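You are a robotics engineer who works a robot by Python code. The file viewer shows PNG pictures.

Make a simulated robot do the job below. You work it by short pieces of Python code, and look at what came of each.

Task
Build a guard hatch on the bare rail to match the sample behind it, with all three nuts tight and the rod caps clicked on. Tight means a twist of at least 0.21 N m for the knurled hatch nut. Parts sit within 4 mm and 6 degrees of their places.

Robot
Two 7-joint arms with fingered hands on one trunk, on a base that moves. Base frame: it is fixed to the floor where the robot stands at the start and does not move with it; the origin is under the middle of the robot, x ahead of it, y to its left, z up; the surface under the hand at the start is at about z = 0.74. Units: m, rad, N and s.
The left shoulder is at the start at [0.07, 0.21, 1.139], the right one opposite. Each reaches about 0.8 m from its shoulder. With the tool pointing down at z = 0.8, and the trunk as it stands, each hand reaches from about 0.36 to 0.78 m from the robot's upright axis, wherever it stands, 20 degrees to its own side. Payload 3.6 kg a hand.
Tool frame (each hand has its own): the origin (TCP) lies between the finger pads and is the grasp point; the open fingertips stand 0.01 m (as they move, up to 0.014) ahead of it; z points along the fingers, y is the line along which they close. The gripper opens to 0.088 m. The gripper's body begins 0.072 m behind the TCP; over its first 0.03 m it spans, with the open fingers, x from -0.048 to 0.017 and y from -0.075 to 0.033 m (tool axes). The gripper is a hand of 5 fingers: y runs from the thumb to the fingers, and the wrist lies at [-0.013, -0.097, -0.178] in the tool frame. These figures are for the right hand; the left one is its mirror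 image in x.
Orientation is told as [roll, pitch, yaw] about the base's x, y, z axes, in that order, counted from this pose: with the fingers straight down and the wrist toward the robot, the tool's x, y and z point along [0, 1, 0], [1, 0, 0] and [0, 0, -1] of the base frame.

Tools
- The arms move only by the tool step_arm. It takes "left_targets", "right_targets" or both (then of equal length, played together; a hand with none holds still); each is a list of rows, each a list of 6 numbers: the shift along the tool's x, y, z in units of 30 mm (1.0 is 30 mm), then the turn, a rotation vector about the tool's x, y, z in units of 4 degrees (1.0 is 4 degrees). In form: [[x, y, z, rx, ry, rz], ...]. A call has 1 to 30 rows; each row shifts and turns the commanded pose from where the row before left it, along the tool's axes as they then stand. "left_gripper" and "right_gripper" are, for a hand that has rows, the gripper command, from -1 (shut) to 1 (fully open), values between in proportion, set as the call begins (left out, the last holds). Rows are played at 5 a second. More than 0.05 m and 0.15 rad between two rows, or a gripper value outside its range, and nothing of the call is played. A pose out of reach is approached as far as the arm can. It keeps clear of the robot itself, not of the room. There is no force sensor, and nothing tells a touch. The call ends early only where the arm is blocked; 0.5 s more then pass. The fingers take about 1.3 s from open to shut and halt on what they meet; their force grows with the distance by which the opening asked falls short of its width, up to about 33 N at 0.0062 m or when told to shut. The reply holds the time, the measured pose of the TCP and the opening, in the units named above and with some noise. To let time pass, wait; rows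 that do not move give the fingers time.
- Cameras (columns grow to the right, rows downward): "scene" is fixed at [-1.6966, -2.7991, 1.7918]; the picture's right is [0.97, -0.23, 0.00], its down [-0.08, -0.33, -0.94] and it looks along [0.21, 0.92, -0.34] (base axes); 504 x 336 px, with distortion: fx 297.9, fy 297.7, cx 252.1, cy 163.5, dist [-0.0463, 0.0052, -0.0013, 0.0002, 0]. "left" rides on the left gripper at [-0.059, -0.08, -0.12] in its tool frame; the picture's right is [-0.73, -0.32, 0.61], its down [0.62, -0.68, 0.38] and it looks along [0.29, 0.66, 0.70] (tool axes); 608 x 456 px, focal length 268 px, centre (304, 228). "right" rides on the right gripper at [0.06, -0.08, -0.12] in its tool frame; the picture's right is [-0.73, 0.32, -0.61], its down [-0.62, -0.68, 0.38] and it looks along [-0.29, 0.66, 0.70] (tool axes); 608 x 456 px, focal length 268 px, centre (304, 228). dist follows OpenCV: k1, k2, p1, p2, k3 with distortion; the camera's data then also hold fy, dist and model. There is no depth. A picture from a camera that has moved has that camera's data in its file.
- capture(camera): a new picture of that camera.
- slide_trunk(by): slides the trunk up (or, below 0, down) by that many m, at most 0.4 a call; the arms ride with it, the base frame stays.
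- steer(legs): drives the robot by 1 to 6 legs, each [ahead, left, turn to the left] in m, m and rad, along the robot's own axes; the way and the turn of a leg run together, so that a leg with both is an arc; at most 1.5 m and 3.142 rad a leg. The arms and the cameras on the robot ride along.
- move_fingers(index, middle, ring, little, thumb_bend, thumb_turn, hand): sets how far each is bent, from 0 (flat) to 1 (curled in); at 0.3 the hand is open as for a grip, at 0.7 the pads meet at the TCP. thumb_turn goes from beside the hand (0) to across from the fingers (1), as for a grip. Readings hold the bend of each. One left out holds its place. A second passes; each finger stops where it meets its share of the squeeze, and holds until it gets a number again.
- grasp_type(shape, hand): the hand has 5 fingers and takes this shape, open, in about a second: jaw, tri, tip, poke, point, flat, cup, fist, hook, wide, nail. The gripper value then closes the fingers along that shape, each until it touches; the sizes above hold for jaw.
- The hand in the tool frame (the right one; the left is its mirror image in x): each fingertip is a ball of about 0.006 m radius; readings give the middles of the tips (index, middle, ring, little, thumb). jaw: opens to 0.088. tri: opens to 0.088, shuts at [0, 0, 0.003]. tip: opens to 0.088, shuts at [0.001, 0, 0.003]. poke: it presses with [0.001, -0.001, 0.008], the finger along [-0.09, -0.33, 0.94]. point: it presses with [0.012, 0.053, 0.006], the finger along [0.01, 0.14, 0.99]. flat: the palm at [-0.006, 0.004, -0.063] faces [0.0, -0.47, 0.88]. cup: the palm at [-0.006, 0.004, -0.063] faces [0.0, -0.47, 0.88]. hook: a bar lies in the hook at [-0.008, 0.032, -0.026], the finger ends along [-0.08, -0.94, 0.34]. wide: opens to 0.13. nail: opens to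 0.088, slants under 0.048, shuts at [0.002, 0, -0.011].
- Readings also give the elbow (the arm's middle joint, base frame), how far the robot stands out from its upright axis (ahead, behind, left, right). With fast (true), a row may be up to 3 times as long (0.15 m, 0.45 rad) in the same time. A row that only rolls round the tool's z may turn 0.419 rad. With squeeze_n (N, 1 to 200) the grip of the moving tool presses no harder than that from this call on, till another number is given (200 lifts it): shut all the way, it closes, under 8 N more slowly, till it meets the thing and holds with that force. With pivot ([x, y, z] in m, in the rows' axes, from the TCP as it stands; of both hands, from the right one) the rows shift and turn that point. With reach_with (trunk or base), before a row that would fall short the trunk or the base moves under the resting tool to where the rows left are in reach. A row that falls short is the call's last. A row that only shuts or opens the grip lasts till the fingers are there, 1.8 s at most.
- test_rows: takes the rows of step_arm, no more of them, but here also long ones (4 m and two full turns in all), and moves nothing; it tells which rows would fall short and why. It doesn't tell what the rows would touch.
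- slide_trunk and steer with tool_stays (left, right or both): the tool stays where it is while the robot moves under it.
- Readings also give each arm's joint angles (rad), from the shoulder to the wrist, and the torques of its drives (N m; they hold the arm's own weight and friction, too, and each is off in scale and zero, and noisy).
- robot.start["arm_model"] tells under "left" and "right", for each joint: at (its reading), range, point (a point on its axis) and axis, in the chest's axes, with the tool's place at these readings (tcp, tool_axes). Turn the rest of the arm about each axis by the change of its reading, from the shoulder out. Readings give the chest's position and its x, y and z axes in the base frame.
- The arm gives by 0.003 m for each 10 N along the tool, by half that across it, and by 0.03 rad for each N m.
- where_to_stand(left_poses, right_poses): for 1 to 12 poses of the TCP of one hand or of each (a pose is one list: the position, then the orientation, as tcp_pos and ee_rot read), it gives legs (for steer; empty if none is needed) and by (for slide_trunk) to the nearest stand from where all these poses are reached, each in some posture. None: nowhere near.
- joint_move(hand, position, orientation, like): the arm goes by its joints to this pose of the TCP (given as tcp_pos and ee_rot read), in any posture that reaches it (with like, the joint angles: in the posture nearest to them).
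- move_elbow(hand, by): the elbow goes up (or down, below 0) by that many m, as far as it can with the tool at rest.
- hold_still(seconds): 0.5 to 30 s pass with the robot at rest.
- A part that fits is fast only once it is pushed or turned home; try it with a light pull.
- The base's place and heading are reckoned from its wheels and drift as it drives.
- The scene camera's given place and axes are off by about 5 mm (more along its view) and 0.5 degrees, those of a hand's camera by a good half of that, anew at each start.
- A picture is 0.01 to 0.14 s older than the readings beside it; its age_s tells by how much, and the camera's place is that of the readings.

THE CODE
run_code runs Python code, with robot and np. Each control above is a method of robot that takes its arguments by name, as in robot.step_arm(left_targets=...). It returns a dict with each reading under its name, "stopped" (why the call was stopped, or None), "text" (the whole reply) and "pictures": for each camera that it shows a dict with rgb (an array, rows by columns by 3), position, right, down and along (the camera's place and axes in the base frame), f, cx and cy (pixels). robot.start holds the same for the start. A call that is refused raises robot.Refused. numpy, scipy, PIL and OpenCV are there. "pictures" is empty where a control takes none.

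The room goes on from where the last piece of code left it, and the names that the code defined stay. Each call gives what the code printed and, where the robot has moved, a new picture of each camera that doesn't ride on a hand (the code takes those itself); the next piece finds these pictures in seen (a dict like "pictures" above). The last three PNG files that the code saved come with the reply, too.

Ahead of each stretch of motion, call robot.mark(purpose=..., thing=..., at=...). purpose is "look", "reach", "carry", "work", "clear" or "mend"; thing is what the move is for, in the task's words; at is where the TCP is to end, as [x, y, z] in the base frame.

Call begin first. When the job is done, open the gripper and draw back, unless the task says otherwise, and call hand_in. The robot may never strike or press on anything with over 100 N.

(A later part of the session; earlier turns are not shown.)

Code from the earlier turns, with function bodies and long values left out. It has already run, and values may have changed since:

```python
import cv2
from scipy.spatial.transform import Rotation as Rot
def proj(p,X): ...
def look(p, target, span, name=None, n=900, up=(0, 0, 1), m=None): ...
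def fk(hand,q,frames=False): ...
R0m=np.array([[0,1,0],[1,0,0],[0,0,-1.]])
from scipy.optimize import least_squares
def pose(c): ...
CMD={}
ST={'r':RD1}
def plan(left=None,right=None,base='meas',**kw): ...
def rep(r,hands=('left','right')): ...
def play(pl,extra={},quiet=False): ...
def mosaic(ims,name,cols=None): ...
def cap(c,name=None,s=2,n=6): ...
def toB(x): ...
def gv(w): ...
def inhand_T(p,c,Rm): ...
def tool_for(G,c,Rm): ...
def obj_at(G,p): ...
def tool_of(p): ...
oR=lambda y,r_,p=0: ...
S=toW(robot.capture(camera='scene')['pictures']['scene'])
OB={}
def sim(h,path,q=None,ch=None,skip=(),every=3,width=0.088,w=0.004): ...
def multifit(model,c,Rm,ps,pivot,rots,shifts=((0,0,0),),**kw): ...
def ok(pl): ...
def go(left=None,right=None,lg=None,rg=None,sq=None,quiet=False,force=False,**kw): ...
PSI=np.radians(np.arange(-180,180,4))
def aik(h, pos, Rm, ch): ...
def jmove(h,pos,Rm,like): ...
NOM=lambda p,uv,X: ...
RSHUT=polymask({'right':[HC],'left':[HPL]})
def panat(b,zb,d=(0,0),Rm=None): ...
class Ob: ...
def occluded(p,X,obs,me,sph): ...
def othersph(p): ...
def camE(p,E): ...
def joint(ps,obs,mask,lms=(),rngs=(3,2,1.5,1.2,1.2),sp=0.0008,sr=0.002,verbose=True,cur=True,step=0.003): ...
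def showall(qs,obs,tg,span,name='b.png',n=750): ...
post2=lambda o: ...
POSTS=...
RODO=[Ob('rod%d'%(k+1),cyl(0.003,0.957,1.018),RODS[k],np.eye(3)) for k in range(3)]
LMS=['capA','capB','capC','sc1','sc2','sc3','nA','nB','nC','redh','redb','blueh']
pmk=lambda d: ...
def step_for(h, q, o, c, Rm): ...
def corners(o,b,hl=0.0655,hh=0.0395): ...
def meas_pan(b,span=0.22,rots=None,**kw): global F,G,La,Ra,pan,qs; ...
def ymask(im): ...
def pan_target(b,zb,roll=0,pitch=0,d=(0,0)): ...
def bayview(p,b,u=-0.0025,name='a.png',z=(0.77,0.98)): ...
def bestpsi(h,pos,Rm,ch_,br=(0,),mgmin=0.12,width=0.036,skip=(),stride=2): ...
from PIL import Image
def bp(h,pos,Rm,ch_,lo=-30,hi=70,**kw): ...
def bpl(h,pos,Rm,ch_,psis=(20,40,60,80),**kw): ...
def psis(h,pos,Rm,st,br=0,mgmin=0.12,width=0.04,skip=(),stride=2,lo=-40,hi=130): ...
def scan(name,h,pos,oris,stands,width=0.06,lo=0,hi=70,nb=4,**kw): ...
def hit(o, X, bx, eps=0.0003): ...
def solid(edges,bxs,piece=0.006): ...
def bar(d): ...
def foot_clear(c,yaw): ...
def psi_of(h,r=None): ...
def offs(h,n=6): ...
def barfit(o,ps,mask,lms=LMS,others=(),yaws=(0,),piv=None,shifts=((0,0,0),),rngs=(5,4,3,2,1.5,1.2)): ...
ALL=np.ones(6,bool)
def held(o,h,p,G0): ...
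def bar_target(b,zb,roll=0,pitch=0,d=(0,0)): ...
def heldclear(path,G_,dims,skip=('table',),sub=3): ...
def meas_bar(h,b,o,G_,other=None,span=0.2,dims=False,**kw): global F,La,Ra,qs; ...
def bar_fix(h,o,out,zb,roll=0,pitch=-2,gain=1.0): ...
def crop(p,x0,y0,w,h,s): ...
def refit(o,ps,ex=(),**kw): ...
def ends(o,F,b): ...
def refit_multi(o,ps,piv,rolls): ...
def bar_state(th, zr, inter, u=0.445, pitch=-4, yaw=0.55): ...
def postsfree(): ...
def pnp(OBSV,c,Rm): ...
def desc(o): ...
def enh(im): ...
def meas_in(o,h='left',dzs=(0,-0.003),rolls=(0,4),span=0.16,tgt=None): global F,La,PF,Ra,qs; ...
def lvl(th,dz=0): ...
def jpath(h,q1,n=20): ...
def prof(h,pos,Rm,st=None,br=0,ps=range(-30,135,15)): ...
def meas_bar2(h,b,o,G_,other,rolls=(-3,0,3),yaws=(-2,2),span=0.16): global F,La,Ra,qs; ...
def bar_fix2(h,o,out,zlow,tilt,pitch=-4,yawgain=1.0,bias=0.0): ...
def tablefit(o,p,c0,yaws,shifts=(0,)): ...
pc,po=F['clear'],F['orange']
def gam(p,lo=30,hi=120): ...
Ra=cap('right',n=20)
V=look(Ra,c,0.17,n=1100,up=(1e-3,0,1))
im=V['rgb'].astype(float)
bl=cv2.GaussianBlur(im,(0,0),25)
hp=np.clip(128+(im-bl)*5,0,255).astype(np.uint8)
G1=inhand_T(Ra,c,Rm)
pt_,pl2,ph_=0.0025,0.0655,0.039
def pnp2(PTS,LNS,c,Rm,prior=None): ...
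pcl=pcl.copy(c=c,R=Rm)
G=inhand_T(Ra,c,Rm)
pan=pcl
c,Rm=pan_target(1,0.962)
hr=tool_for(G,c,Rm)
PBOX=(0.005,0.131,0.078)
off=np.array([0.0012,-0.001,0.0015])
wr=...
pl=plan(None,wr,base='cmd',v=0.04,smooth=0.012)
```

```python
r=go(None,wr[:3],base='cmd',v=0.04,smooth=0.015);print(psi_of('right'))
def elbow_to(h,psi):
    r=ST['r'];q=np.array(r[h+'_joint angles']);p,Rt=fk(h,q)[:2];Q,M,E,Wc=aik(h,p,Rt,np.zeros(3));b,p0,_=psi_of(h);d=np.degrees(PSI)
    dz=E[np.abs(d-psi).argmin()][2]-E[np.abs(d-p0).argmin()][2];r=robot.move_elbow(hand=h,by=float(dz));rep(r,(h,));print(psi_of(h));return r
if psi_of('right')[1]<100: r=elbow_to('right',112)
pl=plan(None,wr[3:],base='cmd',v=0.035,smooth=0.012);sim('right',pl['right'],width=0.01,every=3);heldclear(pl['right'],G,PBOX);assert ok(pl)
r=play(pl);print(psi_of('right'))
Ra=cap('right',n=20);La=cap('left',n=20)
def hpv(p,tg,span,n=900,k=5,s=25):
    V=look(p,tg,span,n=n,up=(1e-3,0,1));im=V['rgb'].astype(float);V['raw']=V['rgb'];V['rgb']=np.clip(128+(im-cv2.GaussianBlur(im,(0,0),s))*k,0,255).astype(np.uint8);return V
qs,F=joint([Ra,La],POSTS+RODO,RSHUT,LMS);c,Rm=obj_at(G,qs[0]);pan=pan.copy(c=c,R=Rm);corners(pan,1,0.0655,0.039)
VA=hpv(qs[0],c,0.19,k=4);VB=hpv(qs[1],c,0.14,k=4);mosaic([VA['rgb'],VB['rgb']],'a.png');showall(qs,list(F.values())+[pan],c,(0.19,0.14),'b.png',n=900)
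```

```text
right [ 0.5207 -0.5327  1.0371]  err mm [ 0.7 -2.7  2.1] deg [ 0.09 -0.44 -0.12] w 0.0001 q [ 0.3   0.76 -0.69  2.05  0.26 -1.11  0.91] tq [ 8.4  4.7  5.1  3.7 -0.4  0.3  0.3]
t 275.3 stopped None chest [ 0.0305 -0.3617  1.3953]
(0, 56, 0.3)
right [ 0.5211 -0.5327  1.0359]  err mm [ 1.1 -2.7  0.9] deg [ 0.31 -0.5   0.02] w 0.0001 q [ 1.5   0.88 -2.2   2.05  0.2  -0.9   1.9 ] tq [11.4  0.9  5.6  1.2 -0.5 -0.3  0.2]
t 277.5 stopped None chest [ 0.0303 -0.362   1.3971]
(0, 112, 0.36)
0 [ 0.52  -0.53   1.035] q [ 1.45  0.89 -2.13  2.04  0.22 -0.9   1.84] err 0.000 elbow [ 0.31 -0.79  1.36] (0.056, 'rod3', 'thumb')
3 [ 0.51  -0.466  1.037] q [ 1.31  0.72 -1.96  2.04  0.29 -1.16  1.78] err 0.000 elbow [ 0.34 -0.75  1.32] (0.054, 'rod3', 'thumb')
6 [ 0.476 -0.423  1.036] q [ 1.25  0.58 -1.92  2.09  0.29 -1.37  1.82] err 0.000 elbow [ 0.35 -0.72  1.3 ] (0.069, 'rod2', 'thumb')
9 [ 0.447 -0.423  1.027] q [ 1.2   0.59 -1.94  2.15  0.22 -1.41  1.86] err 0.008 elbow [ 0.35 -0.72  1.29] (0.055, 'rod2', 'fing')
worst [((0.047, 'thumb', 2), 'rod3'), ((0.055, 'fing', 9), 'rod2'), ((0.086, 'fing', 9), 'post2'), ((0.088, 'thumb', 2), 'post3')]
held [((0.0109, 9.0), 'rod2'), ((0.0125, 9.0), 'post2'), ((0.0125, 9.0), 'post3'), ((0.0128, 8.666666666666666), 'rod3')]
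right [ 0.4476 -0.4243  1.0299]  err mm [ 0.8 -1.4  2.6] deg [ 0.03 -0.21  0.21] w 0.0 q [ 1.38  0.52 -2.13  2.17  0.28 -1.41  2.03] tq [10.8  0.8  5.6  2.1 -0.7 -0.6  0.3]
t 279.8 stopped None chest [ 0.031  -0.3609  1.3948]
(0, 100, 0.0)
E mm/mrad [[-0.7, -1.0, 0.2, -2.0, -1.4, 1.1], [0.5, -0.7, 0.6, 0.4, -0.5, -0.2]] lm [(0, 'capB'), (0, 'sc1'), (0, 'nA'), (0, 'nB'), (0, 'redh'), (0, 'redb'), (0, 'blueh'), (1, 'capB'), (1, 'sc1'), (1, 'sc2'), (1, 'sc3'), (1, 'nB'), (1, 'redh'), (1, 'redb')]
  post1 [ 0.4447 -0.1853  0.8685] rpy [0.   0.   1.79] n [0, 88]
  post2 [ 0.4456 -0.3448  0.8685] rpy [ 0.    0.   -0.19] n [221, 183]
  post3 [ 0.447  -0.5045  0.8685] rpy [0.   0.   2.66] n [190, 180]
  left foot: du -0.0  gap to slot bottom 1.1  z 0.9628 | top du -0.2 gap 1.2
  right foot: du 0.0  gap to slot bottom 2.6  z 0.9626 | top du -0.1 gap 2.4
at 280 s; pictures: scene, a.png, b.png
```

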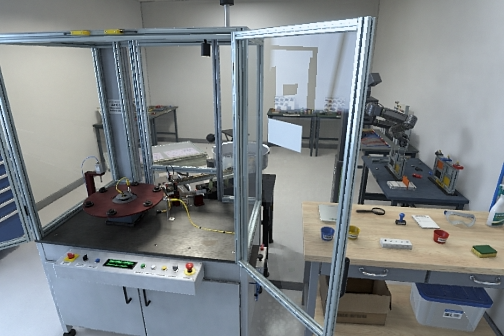

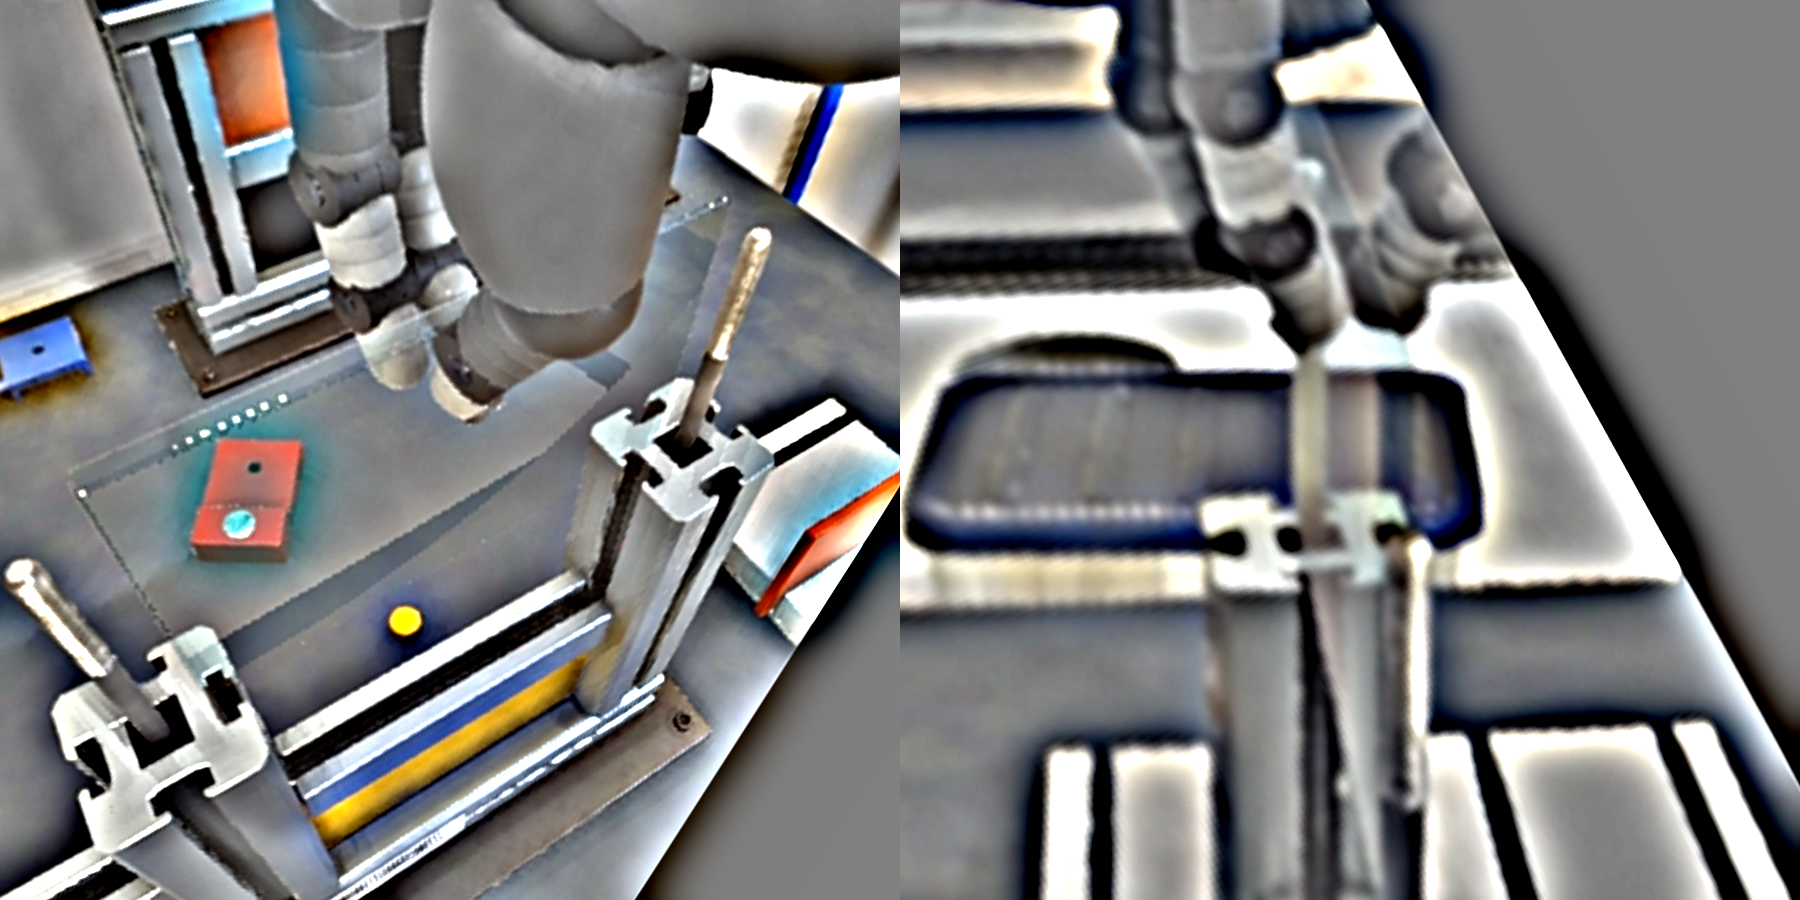

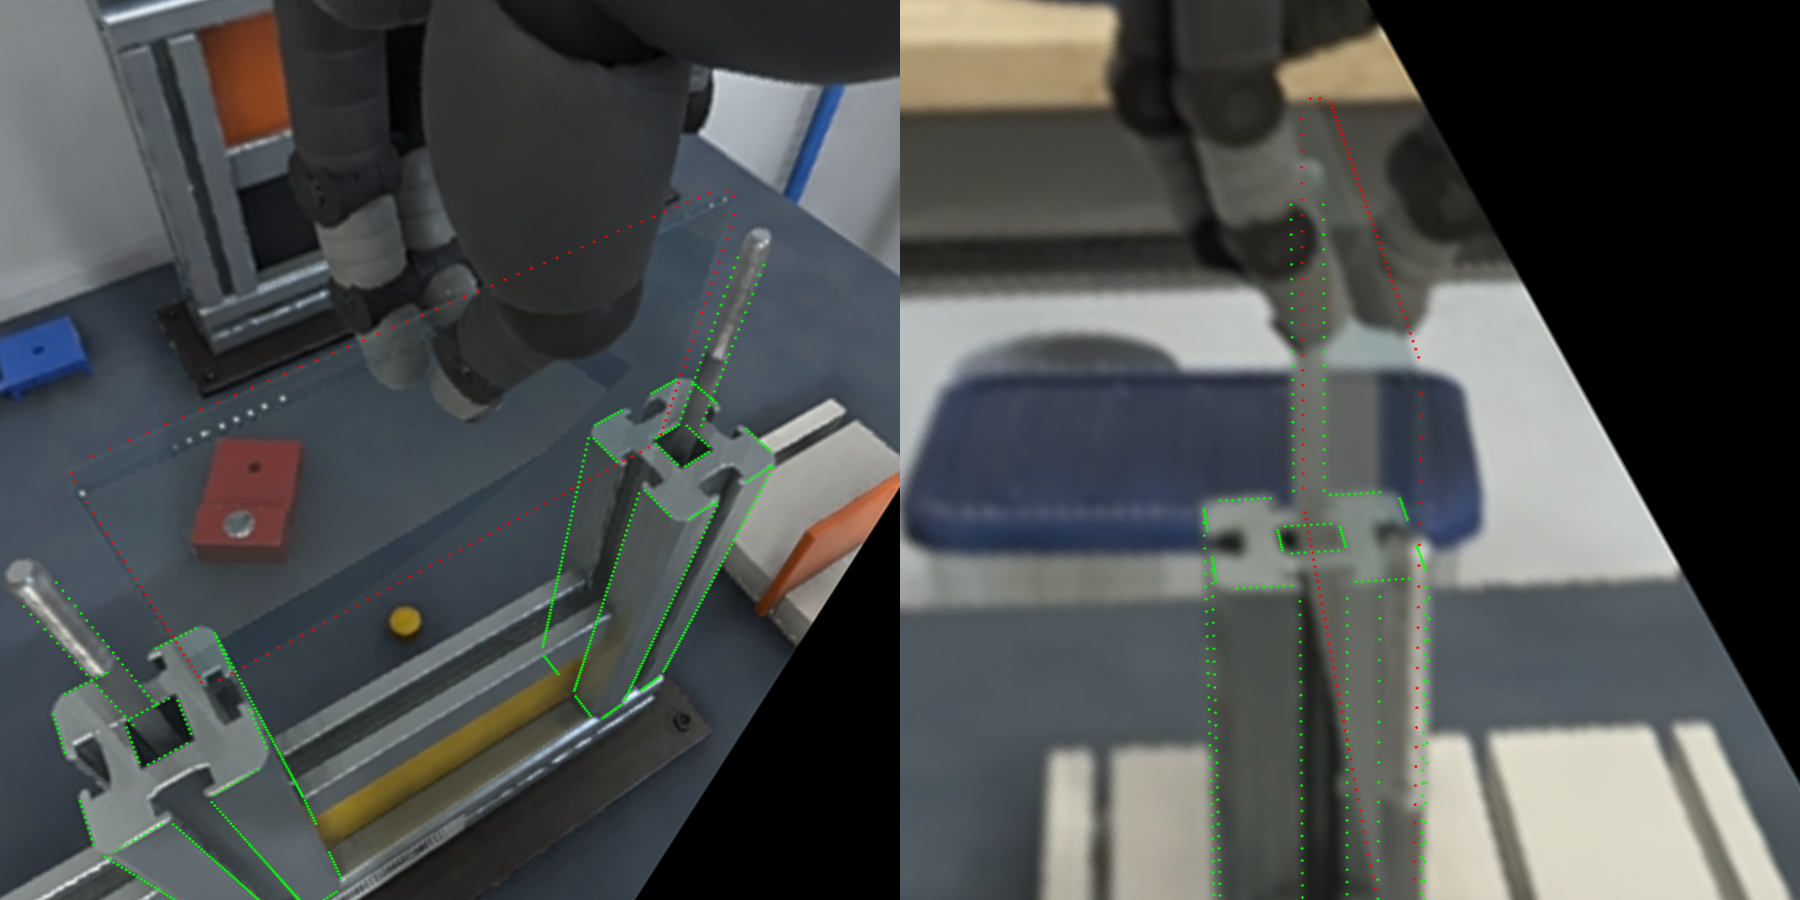

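```python
p0,R0_=CMD['right'];d=np.array([-0.0007,-0.0004,0])
robot.mark(purpose='carry',thing='clear panel',at=toB([0.447,-0.424,0.9405]))
r=play({'right':[CMD['right']]+[(p0+d+[0,0,-z],R0_) for z in(0.005,0.010,0.014,0.018,0.023)]})
Ra=cap('right',n=12);La=cap('left',n=12)
qs,F=joint([Ra,La],POSTS+RODO,RSHUT,LMS);c,Rm=obj_at(G,qs[0]);pan=pan.copy(c=c,R=Rm);corners(pan,1,0.0655,0.039)
VA=hpv(qs[0],c,0.19,k=4);VB=hpv(qs[1],c,0.14,k=4);mosaic([VA['rgb'],VB['rgb']],'a.png');showall(qs,list(F.values())+[pan],c,(0.19,0.14),'b.png',n=900)
```

```text
right [ 0.4476 -0.424   1.0068]  err mm [ 1.4 -0.8  2.5] deg [ 0.04 -0.08  0.14] w 0.0001 q [ 1.34  0.5  -2.16  2.11  0.23 -1.38  2.05] tq [11.   0.4  5.4  1.6 -0.8 -0.5  0.3]
t 281.2 stopped None chest [ 0.0318 -0.361   1.3956]
E mm/mrad [[-0.6, 0.1, 0.7, -1.2, -0.7, 0.9], [0.5, -0.7, 0.6, 0.4, -0.8, 0.3]] lm [(0, 'capB'), (0, 'sc1'), (0, 'nA'), (0, 'nB'), (0, 'redh'), (0, 'redb'), (0, 'blueh'), (1, 'capB'), (1, 'sc1'), (1, 'sc2'), (1, 'sc3'), (1, 'nB'), (1, 'redh'), (1, 'redb')]
  post1 [ 0.4447 -0.1853  0.8685] rpy [0.   0.   1.67] n [0, 85]
  post2 [ 0.4457 -0.3448  0.8685] rpy [ 0.    0.   -0.42] n [217, 187]
  post3 [ 0.4471 -0.5047  0.8685] rpy [0.   0.   2.44] n [201, 174]
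  left foot: du -0.3  gap to slot bottom 1.7  z 0.9391 | top du -0.4 gap 1.8
  right foot: du -0.4  gap to slot bottom 2.0  z 0.9389 | top du -0.4 gap 1.8
at 281 s; pictures: scene, a.png, b.png
```

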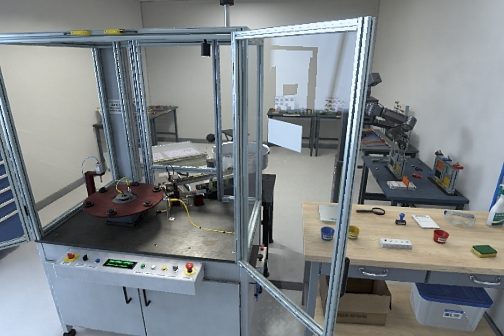

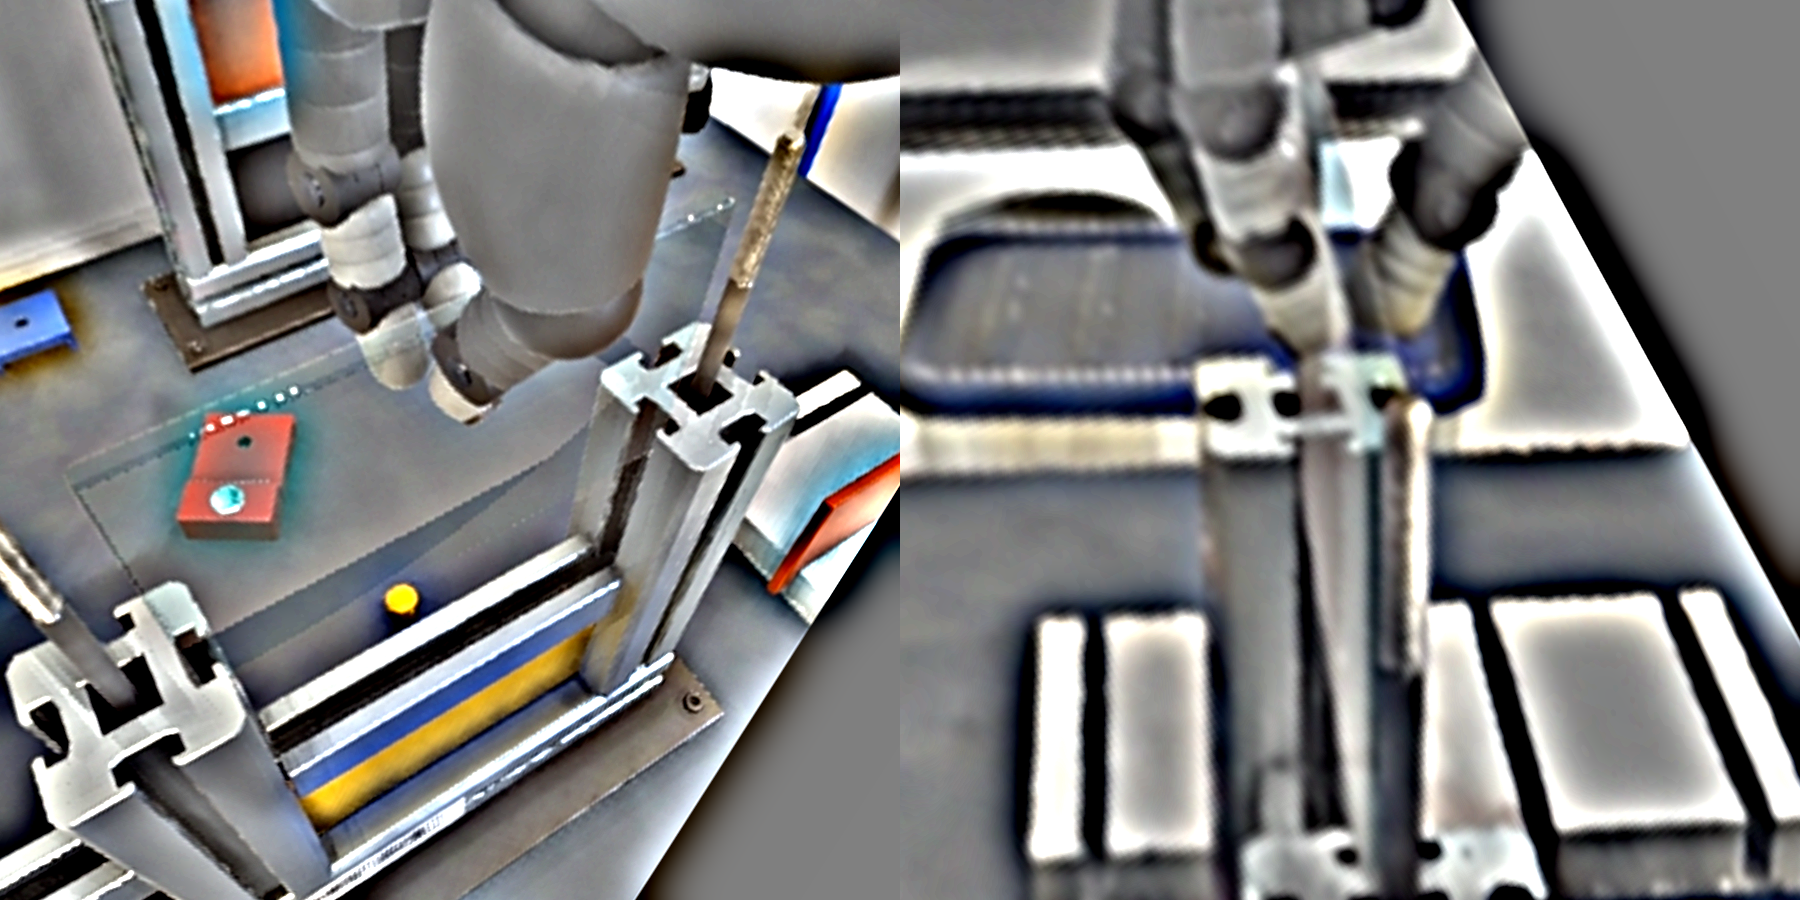

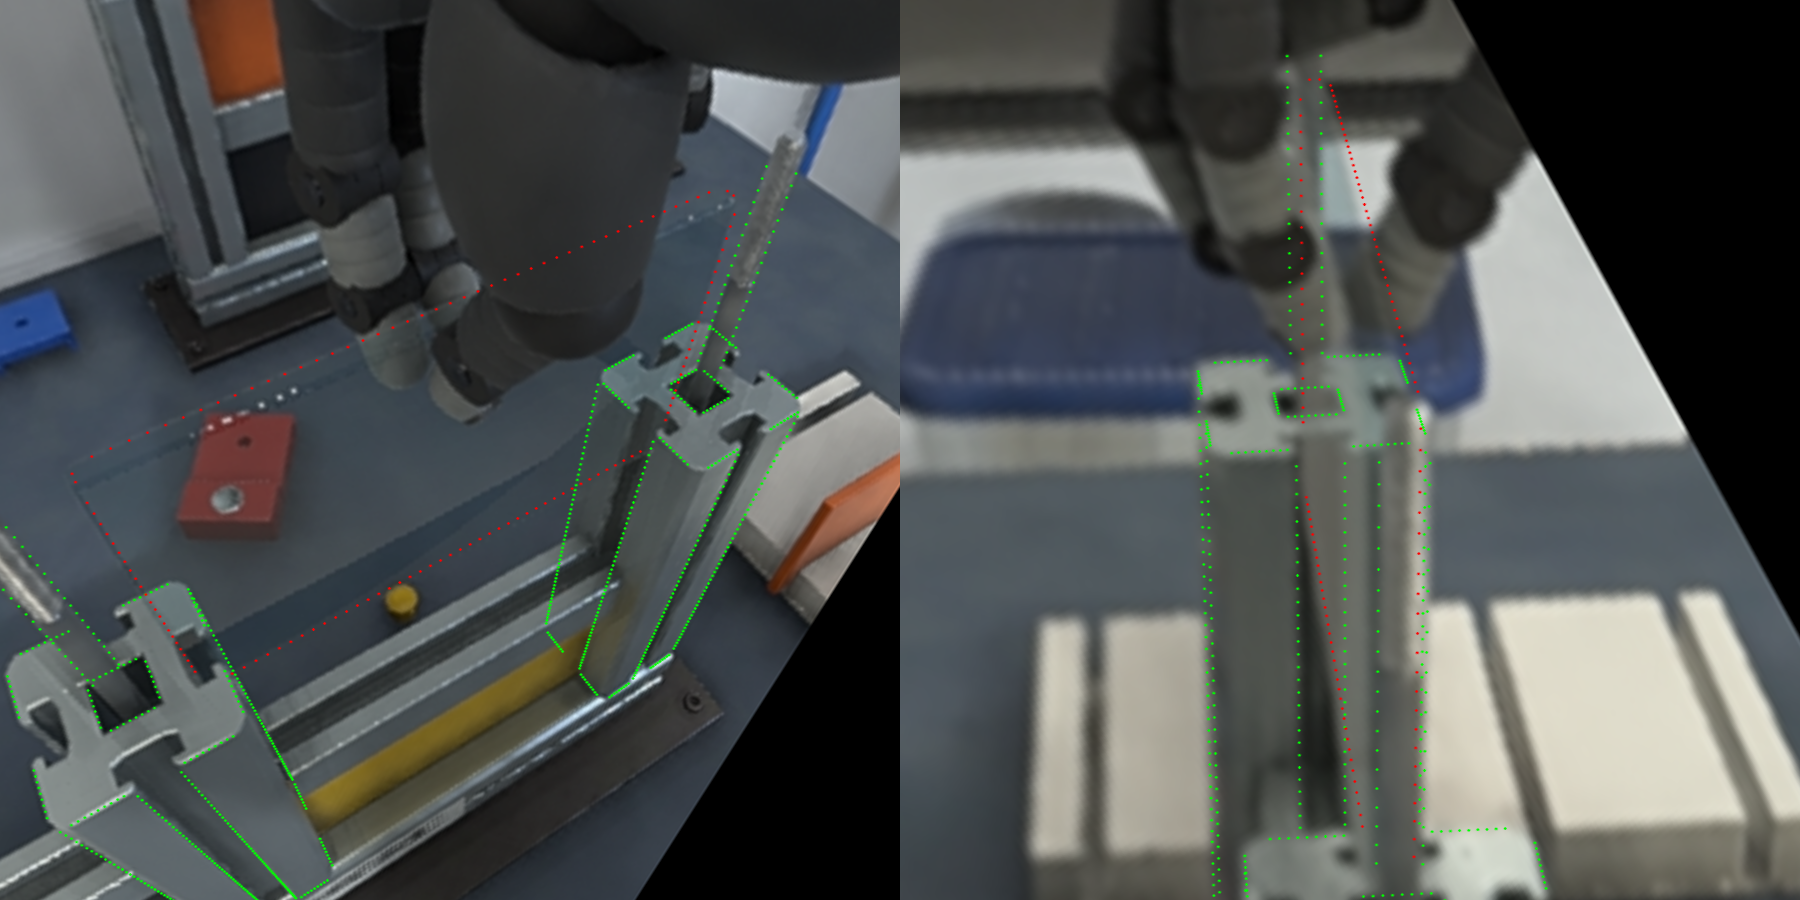

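```python
p0,R0_=CMD['right']
r=go(None,[(p0+[-0.0002,0,-0.054],R0_,0.012),(p0+[-0.0002,0,-0.0635],R0_,0.004)],base='cmd',smooth=0,ease=False)
Ra=cap('right',n=12);La=cap('left',n=12)
qs,F=joint([Ra,La],POSTS+RODO,RSHUT,LMS);c,Rm=obj_at(G,qs[0]);pan=pan.copy(c=c,R=Rm);corners(pan,1,0.0655,0.039)
VA=hpv(qs[0],c,0.19,k=4);mosaic([VA['rgb']],'a.png');showall(qs[:1],list(F.values())+[pan],c,(0.19,0.14),'b.png',n=900)
```

```text
right [ 0.4466 -0.4238  0.9426]  err mm [ 0.6 -0.6  1.7] deg [ 0.05 -0.14  0.03] w 0.0001 q [ 1.21  0.44 -2.21  1.93  0.12 -1.3   2.11] tq [10.   0.1  5.   1.6 -0.7 -0.5  0.3]
t 282.9 stopped None chest [ 0.0317 -0.3609  1.3954]
E mm/mrad [[-0.4, -0.6, 0.3, -1.8, -0.5, -0.5], [0.5, -0.8, 0.6, 0.4, -0.4, -0.2]] lm [(0, 'sc1'), (0, 'sc2'), (0, 'nB'), (0, 'redh'), (0, 'redb'), (0, 'blueh'), (1, 'capB'), (1, 'sc1'), (1, 'sc2'), (1, 'sc3'), (1, 'nB'), (1, 'redh'), (1, 'redb')]
  post1 [ 0.4447 -0.1855  0.8685] rpy [0.   0.   1.63] n [0, 89]
  post2 [ 0.4455 -0.345   0.8685] rpy [ 0.    0.   -0.36] n [209, 177]
  post3 [ 0.4468 -0.505   0.8685] rpy [0.   0.   2.28] n [183, 119]
  left foot: du -1.0  gap to slot bottom 1.3  z 0.8754 | top du -1.1 gap 1.3
  right foot: du -1.2  gap to slot bottom 2.3  z 0.8754 | top du -1.3 gap 2.3
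at 283 s; pictures: scene, a.png, b.png
```

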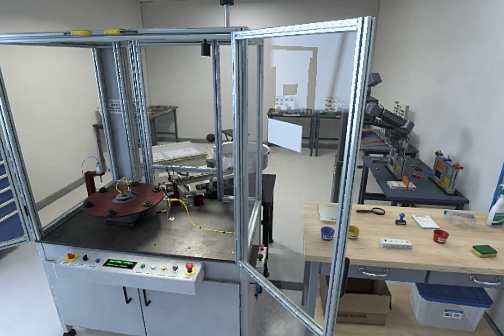

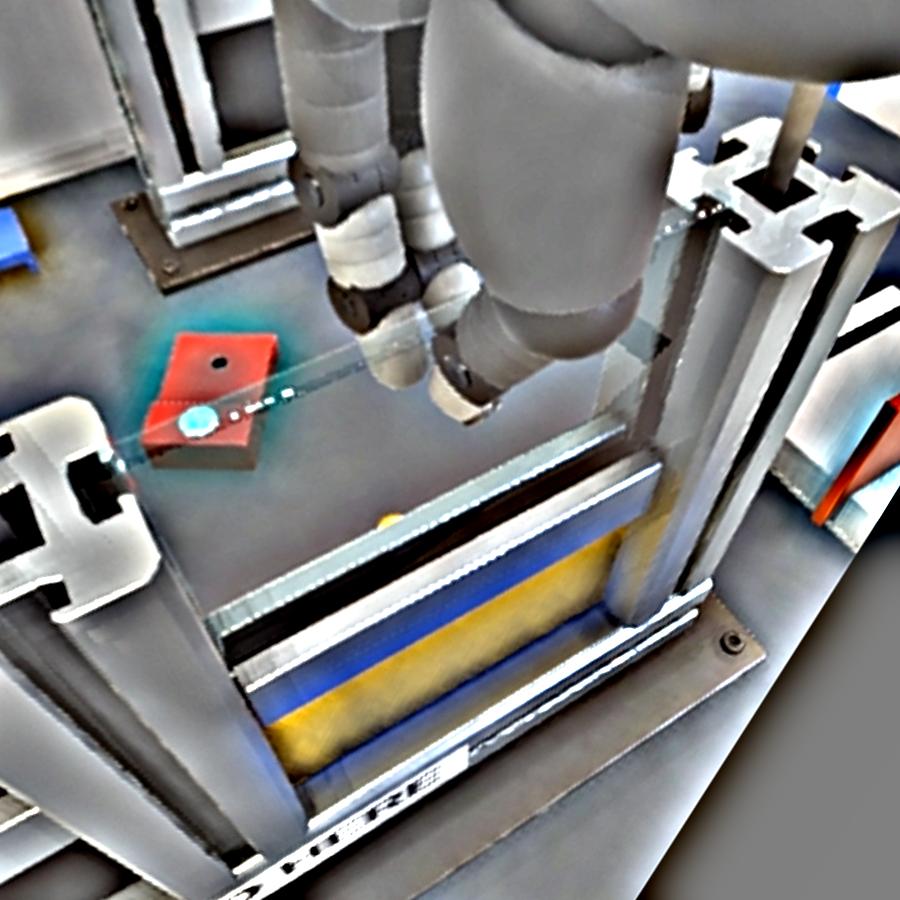

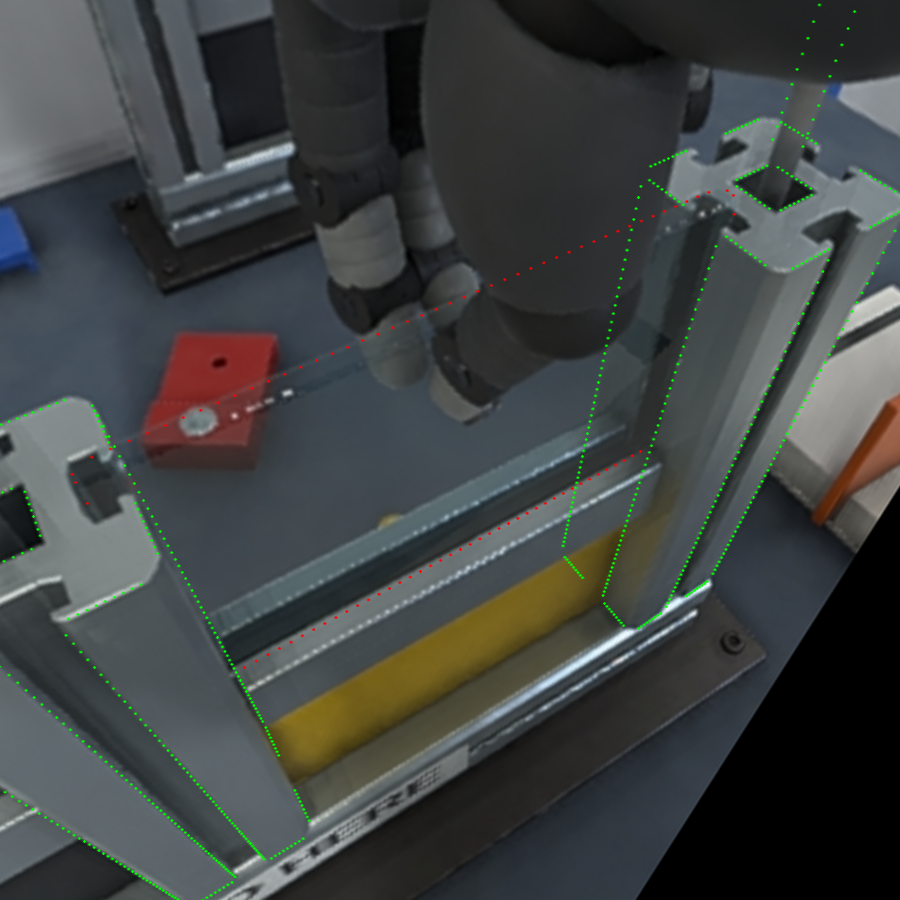

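```python
import inspect
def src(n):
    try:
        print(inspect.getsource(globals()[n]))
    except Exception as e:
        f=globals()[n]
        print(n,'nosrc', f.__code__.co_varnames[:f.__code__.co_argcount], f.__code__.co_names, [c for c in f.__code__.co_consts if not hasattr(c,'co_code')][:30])
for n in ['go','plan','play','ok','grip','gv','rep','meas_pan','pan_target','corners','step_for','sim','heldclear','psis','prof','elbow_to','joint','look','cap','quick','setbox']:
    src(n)
for k,v in OB.items(): print(k,v)
```

```text
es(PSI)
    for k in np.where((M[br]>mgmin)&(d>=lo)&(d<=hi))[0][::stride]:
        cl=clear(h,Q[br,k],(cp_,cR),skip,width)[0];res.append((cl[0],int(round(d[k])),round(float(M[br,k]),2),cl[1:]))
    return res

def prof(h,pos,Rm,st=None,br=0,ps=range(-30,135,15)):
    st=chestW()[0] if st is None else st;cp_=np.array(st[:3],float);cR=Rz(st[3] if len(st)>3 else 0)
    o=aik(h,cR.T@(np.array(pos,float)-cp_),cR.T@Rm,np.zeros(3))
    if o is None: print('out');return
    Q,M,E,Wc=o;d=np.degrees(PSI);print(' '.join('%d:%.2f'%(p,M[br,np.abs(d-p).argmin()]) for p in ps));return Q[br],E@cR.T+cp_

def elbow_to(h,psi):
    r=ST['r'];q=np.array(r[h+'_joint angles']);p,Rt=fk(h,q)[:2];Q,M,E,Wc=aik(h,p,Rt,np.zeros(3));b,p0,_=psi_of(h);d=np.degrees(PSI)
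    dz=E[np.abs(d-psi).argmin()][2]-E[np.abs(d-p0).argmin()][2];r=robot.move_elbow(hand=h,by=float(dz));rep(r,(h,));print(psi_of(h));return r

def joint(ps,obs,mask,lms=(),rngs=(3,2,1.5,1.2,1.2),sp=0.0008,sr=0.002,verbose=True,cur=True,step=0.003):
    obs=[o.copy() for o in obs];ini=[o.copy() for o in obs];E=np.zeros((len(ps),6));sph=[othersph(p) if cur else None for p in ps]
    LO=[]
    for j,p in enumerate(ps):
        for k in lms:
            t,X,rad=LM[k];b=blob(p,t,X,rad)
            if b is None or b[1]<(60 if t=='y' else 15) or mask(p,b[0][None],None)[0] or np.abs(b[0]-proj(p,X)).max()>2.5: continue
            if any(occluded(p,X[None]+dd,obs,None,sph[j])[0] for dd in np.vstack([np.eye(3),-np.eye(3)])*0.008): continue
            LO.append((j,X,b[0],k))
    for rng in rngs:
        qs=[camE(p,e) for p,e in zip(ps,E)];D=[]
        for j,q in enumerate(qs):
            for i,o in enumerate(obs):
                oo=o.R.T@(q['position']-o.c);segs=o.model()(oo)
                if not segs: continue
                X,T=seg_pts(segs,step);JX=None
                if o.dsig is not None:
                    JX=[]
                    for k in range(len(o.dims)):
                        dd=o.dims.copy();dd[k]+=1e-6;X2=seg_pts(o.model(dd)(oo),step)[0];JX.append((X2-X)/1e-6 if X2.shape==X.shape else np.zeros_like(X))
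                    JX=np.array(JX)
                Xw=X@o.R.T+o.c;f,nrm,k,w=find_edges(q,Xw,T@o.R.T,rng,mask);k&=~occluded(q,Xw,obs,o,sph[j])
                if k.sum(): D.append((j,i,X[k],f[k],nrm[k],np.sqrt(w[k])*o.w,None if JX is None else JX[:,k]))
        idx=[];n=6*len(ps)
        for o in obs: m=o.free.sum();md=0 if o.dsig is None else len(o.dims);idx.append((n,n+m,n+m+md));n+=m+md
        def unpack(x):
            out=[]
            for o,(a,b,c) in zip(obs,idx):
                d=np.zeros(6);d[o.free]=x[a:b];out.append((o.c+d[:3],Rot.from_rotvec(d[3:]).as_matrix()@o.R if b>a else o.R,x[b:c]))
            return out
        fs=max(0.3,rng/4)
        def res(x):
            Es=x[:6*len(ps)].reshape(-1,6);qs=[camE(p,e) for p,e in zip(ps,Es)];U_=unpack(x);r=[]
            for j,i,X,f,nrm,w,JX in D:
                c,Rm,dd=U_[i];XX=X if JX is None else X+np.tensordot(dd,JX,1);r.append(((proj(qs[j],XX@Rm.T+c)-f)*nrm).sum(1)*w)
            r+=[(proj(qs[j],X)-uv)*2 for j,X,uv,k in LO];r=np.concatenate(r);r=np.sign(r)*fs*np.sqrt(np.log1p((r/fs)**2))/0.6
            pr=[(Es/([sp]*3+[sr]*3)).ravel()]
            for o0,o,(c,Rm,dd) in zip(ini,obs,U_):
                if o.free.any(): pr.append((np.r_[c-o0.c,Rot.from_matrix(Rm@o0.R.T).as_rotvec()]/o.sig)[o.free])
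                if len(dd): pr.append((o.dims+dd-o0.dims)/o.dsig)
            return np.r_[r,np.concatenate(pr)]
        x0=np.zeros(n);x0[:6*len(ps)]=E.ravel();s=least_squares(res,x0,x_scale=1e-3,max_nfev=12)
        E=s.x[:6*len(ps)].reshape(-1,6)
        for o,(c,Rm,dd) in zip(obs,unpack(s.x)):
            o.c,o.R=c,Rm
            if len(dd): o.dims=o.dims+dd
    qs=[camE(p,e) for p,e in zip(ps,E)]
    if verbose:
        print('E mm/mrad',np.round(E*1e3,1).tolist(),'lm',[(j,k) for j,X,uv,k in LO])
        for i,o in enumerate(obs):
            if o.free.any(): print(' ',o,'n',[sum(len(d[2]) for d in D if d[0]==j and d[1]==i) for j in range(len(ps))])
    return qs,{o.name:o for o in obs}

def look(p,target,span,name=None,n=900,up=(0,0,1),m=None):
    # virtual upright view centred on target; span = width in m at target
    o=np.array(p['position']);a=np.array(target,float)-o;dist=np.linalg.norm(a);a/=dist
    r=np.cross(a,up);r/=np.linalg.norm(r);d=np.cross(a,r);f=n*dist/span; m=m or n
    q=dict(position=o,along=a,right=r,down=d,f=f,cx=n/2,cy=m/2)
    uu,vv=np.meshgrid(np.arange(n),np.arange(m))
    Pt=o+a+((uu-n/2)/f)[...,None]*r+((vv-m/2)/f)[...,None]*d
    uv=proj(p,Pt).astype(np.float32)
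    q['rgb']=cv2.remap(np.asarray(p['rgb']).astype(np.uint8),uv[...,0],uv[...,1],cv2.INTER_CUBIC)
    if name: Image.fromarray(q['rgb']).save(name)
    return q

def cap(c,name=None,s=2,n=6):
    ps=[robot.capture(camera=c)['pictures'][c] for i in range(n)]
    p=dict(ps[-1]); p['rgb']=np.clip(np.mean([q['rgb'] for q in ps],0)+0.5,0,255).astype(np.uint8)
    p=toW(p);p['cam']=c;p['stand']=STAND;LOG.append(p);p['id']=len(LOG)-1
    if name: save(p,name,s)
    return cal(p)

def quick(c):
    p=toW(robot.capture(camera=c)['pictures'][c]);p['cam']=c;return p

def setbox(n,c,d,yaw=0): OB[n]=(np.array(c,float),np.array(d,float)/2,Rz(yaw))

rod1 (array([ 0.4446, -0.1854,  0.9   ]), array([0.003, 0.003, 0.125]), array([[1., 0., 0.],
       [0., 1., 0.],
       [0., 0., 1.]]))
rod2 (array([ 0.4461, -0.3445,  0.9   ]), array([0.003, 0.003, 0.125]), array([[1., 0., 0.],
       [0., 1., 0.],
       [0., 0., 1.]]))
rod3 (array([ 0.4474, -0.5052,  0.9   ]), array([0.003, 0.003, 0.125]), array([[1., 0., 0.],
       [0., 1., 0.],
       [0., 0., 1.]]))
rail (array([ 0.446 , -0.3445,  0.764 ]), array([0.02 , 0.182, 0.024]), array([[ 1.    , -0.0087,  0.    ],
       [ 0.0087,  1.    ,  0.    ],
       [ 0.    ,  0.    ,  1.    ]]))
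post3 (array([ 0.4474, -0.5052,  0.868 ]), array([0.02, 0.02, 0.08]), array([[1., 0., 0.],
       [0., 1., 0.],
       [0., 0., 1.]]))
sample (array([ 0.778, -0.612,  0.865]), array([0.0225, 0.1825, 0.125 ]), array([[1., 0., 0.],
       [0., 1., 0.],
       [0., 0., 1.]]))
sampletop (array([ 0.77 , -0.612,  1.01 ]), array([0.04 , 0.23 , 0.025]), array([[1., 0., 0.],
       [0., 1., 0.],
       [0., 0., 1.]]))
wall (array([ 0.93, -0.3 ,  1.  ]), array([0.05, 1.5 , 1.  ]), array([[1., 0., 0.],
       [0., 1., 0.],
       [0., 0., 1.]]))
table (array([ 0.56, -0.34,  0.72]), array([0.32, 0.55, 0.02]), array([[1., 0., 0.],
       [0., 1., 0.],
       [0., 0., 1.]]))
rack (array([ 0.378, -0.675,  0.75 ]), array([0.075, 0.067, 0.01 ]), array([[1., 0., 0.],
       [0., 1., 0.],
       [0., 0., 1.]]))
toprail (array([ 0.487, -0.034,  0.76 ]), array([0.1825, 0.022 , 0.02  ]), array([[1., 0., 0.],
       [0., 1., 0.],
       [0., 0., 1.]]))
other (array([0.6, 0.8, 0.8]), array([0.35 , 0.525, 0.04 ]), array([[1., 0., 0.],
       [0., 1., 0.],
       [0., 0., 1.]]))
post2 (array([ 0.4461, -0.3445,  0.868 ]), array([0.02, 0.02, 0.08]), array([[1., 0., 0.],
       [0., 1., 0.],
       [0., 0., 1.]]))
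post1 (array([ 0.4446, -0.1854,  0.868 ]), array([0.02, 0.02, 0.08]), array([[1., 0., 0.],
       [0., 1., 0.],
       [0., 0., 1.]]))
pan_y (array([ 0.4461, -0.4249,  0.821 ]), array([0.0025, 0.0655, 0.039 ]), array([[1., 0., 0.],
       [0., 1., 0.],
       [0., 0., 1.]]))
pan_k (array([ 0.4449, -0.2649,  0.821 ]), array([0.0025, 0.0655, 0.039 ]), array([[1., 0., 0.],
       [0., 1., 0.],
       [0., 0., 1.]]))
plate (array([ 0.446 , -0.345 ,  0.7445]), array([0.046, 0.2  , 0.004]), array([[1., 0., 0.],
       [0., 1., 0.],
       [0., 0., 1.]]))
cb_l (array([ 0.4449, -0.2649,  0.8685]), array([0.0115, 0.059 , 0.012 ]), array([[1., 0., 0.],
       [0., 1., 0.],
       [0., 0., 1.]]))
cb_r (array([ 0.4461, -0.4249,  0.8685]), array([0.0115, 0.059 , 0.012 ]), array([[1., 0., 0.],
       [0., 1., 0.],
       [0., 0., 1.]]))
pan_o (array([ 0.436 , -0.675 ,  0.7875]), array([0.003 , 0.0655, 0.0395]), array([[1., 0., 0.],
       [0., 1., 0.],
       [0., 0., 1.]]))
at 283 s; pictures: none, as the robot has not moved
```

```python
Ra=cap('right','a.png',s=2);La=cap('left','b.png',s=2);S=cap('scene')
look(S,(0.5,-0.35,0.9),1.2,'c.png')
print(pose('right')[0],pose('left')[0], psi_of('right'),psi_of('left'))
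print(pan,po, G)
```

```text
Traceback (most recent call last):
  File "code197", line 1, in <module>
    Ra=cap('right','a.png',s=2);La=cap('left','b.png',s=2);S=cap('scene')
                                                             ~~~^^^^^^^^^
  File "code16", line 11, in cap
    return cal(p)
  File "code32", line 5, in cal
    Cm=camR(p);d=CAL[p['cam']]+p.get('E',0);pos=p['position']+Cm@d[:3];Cm=Cm@Rot.from_rotvec(d[3:]).as_matrix()
                 ~~~^^^^^^^^^^
KeyError: 'scene'
at 283 s; pictures: a.png, b.png
```

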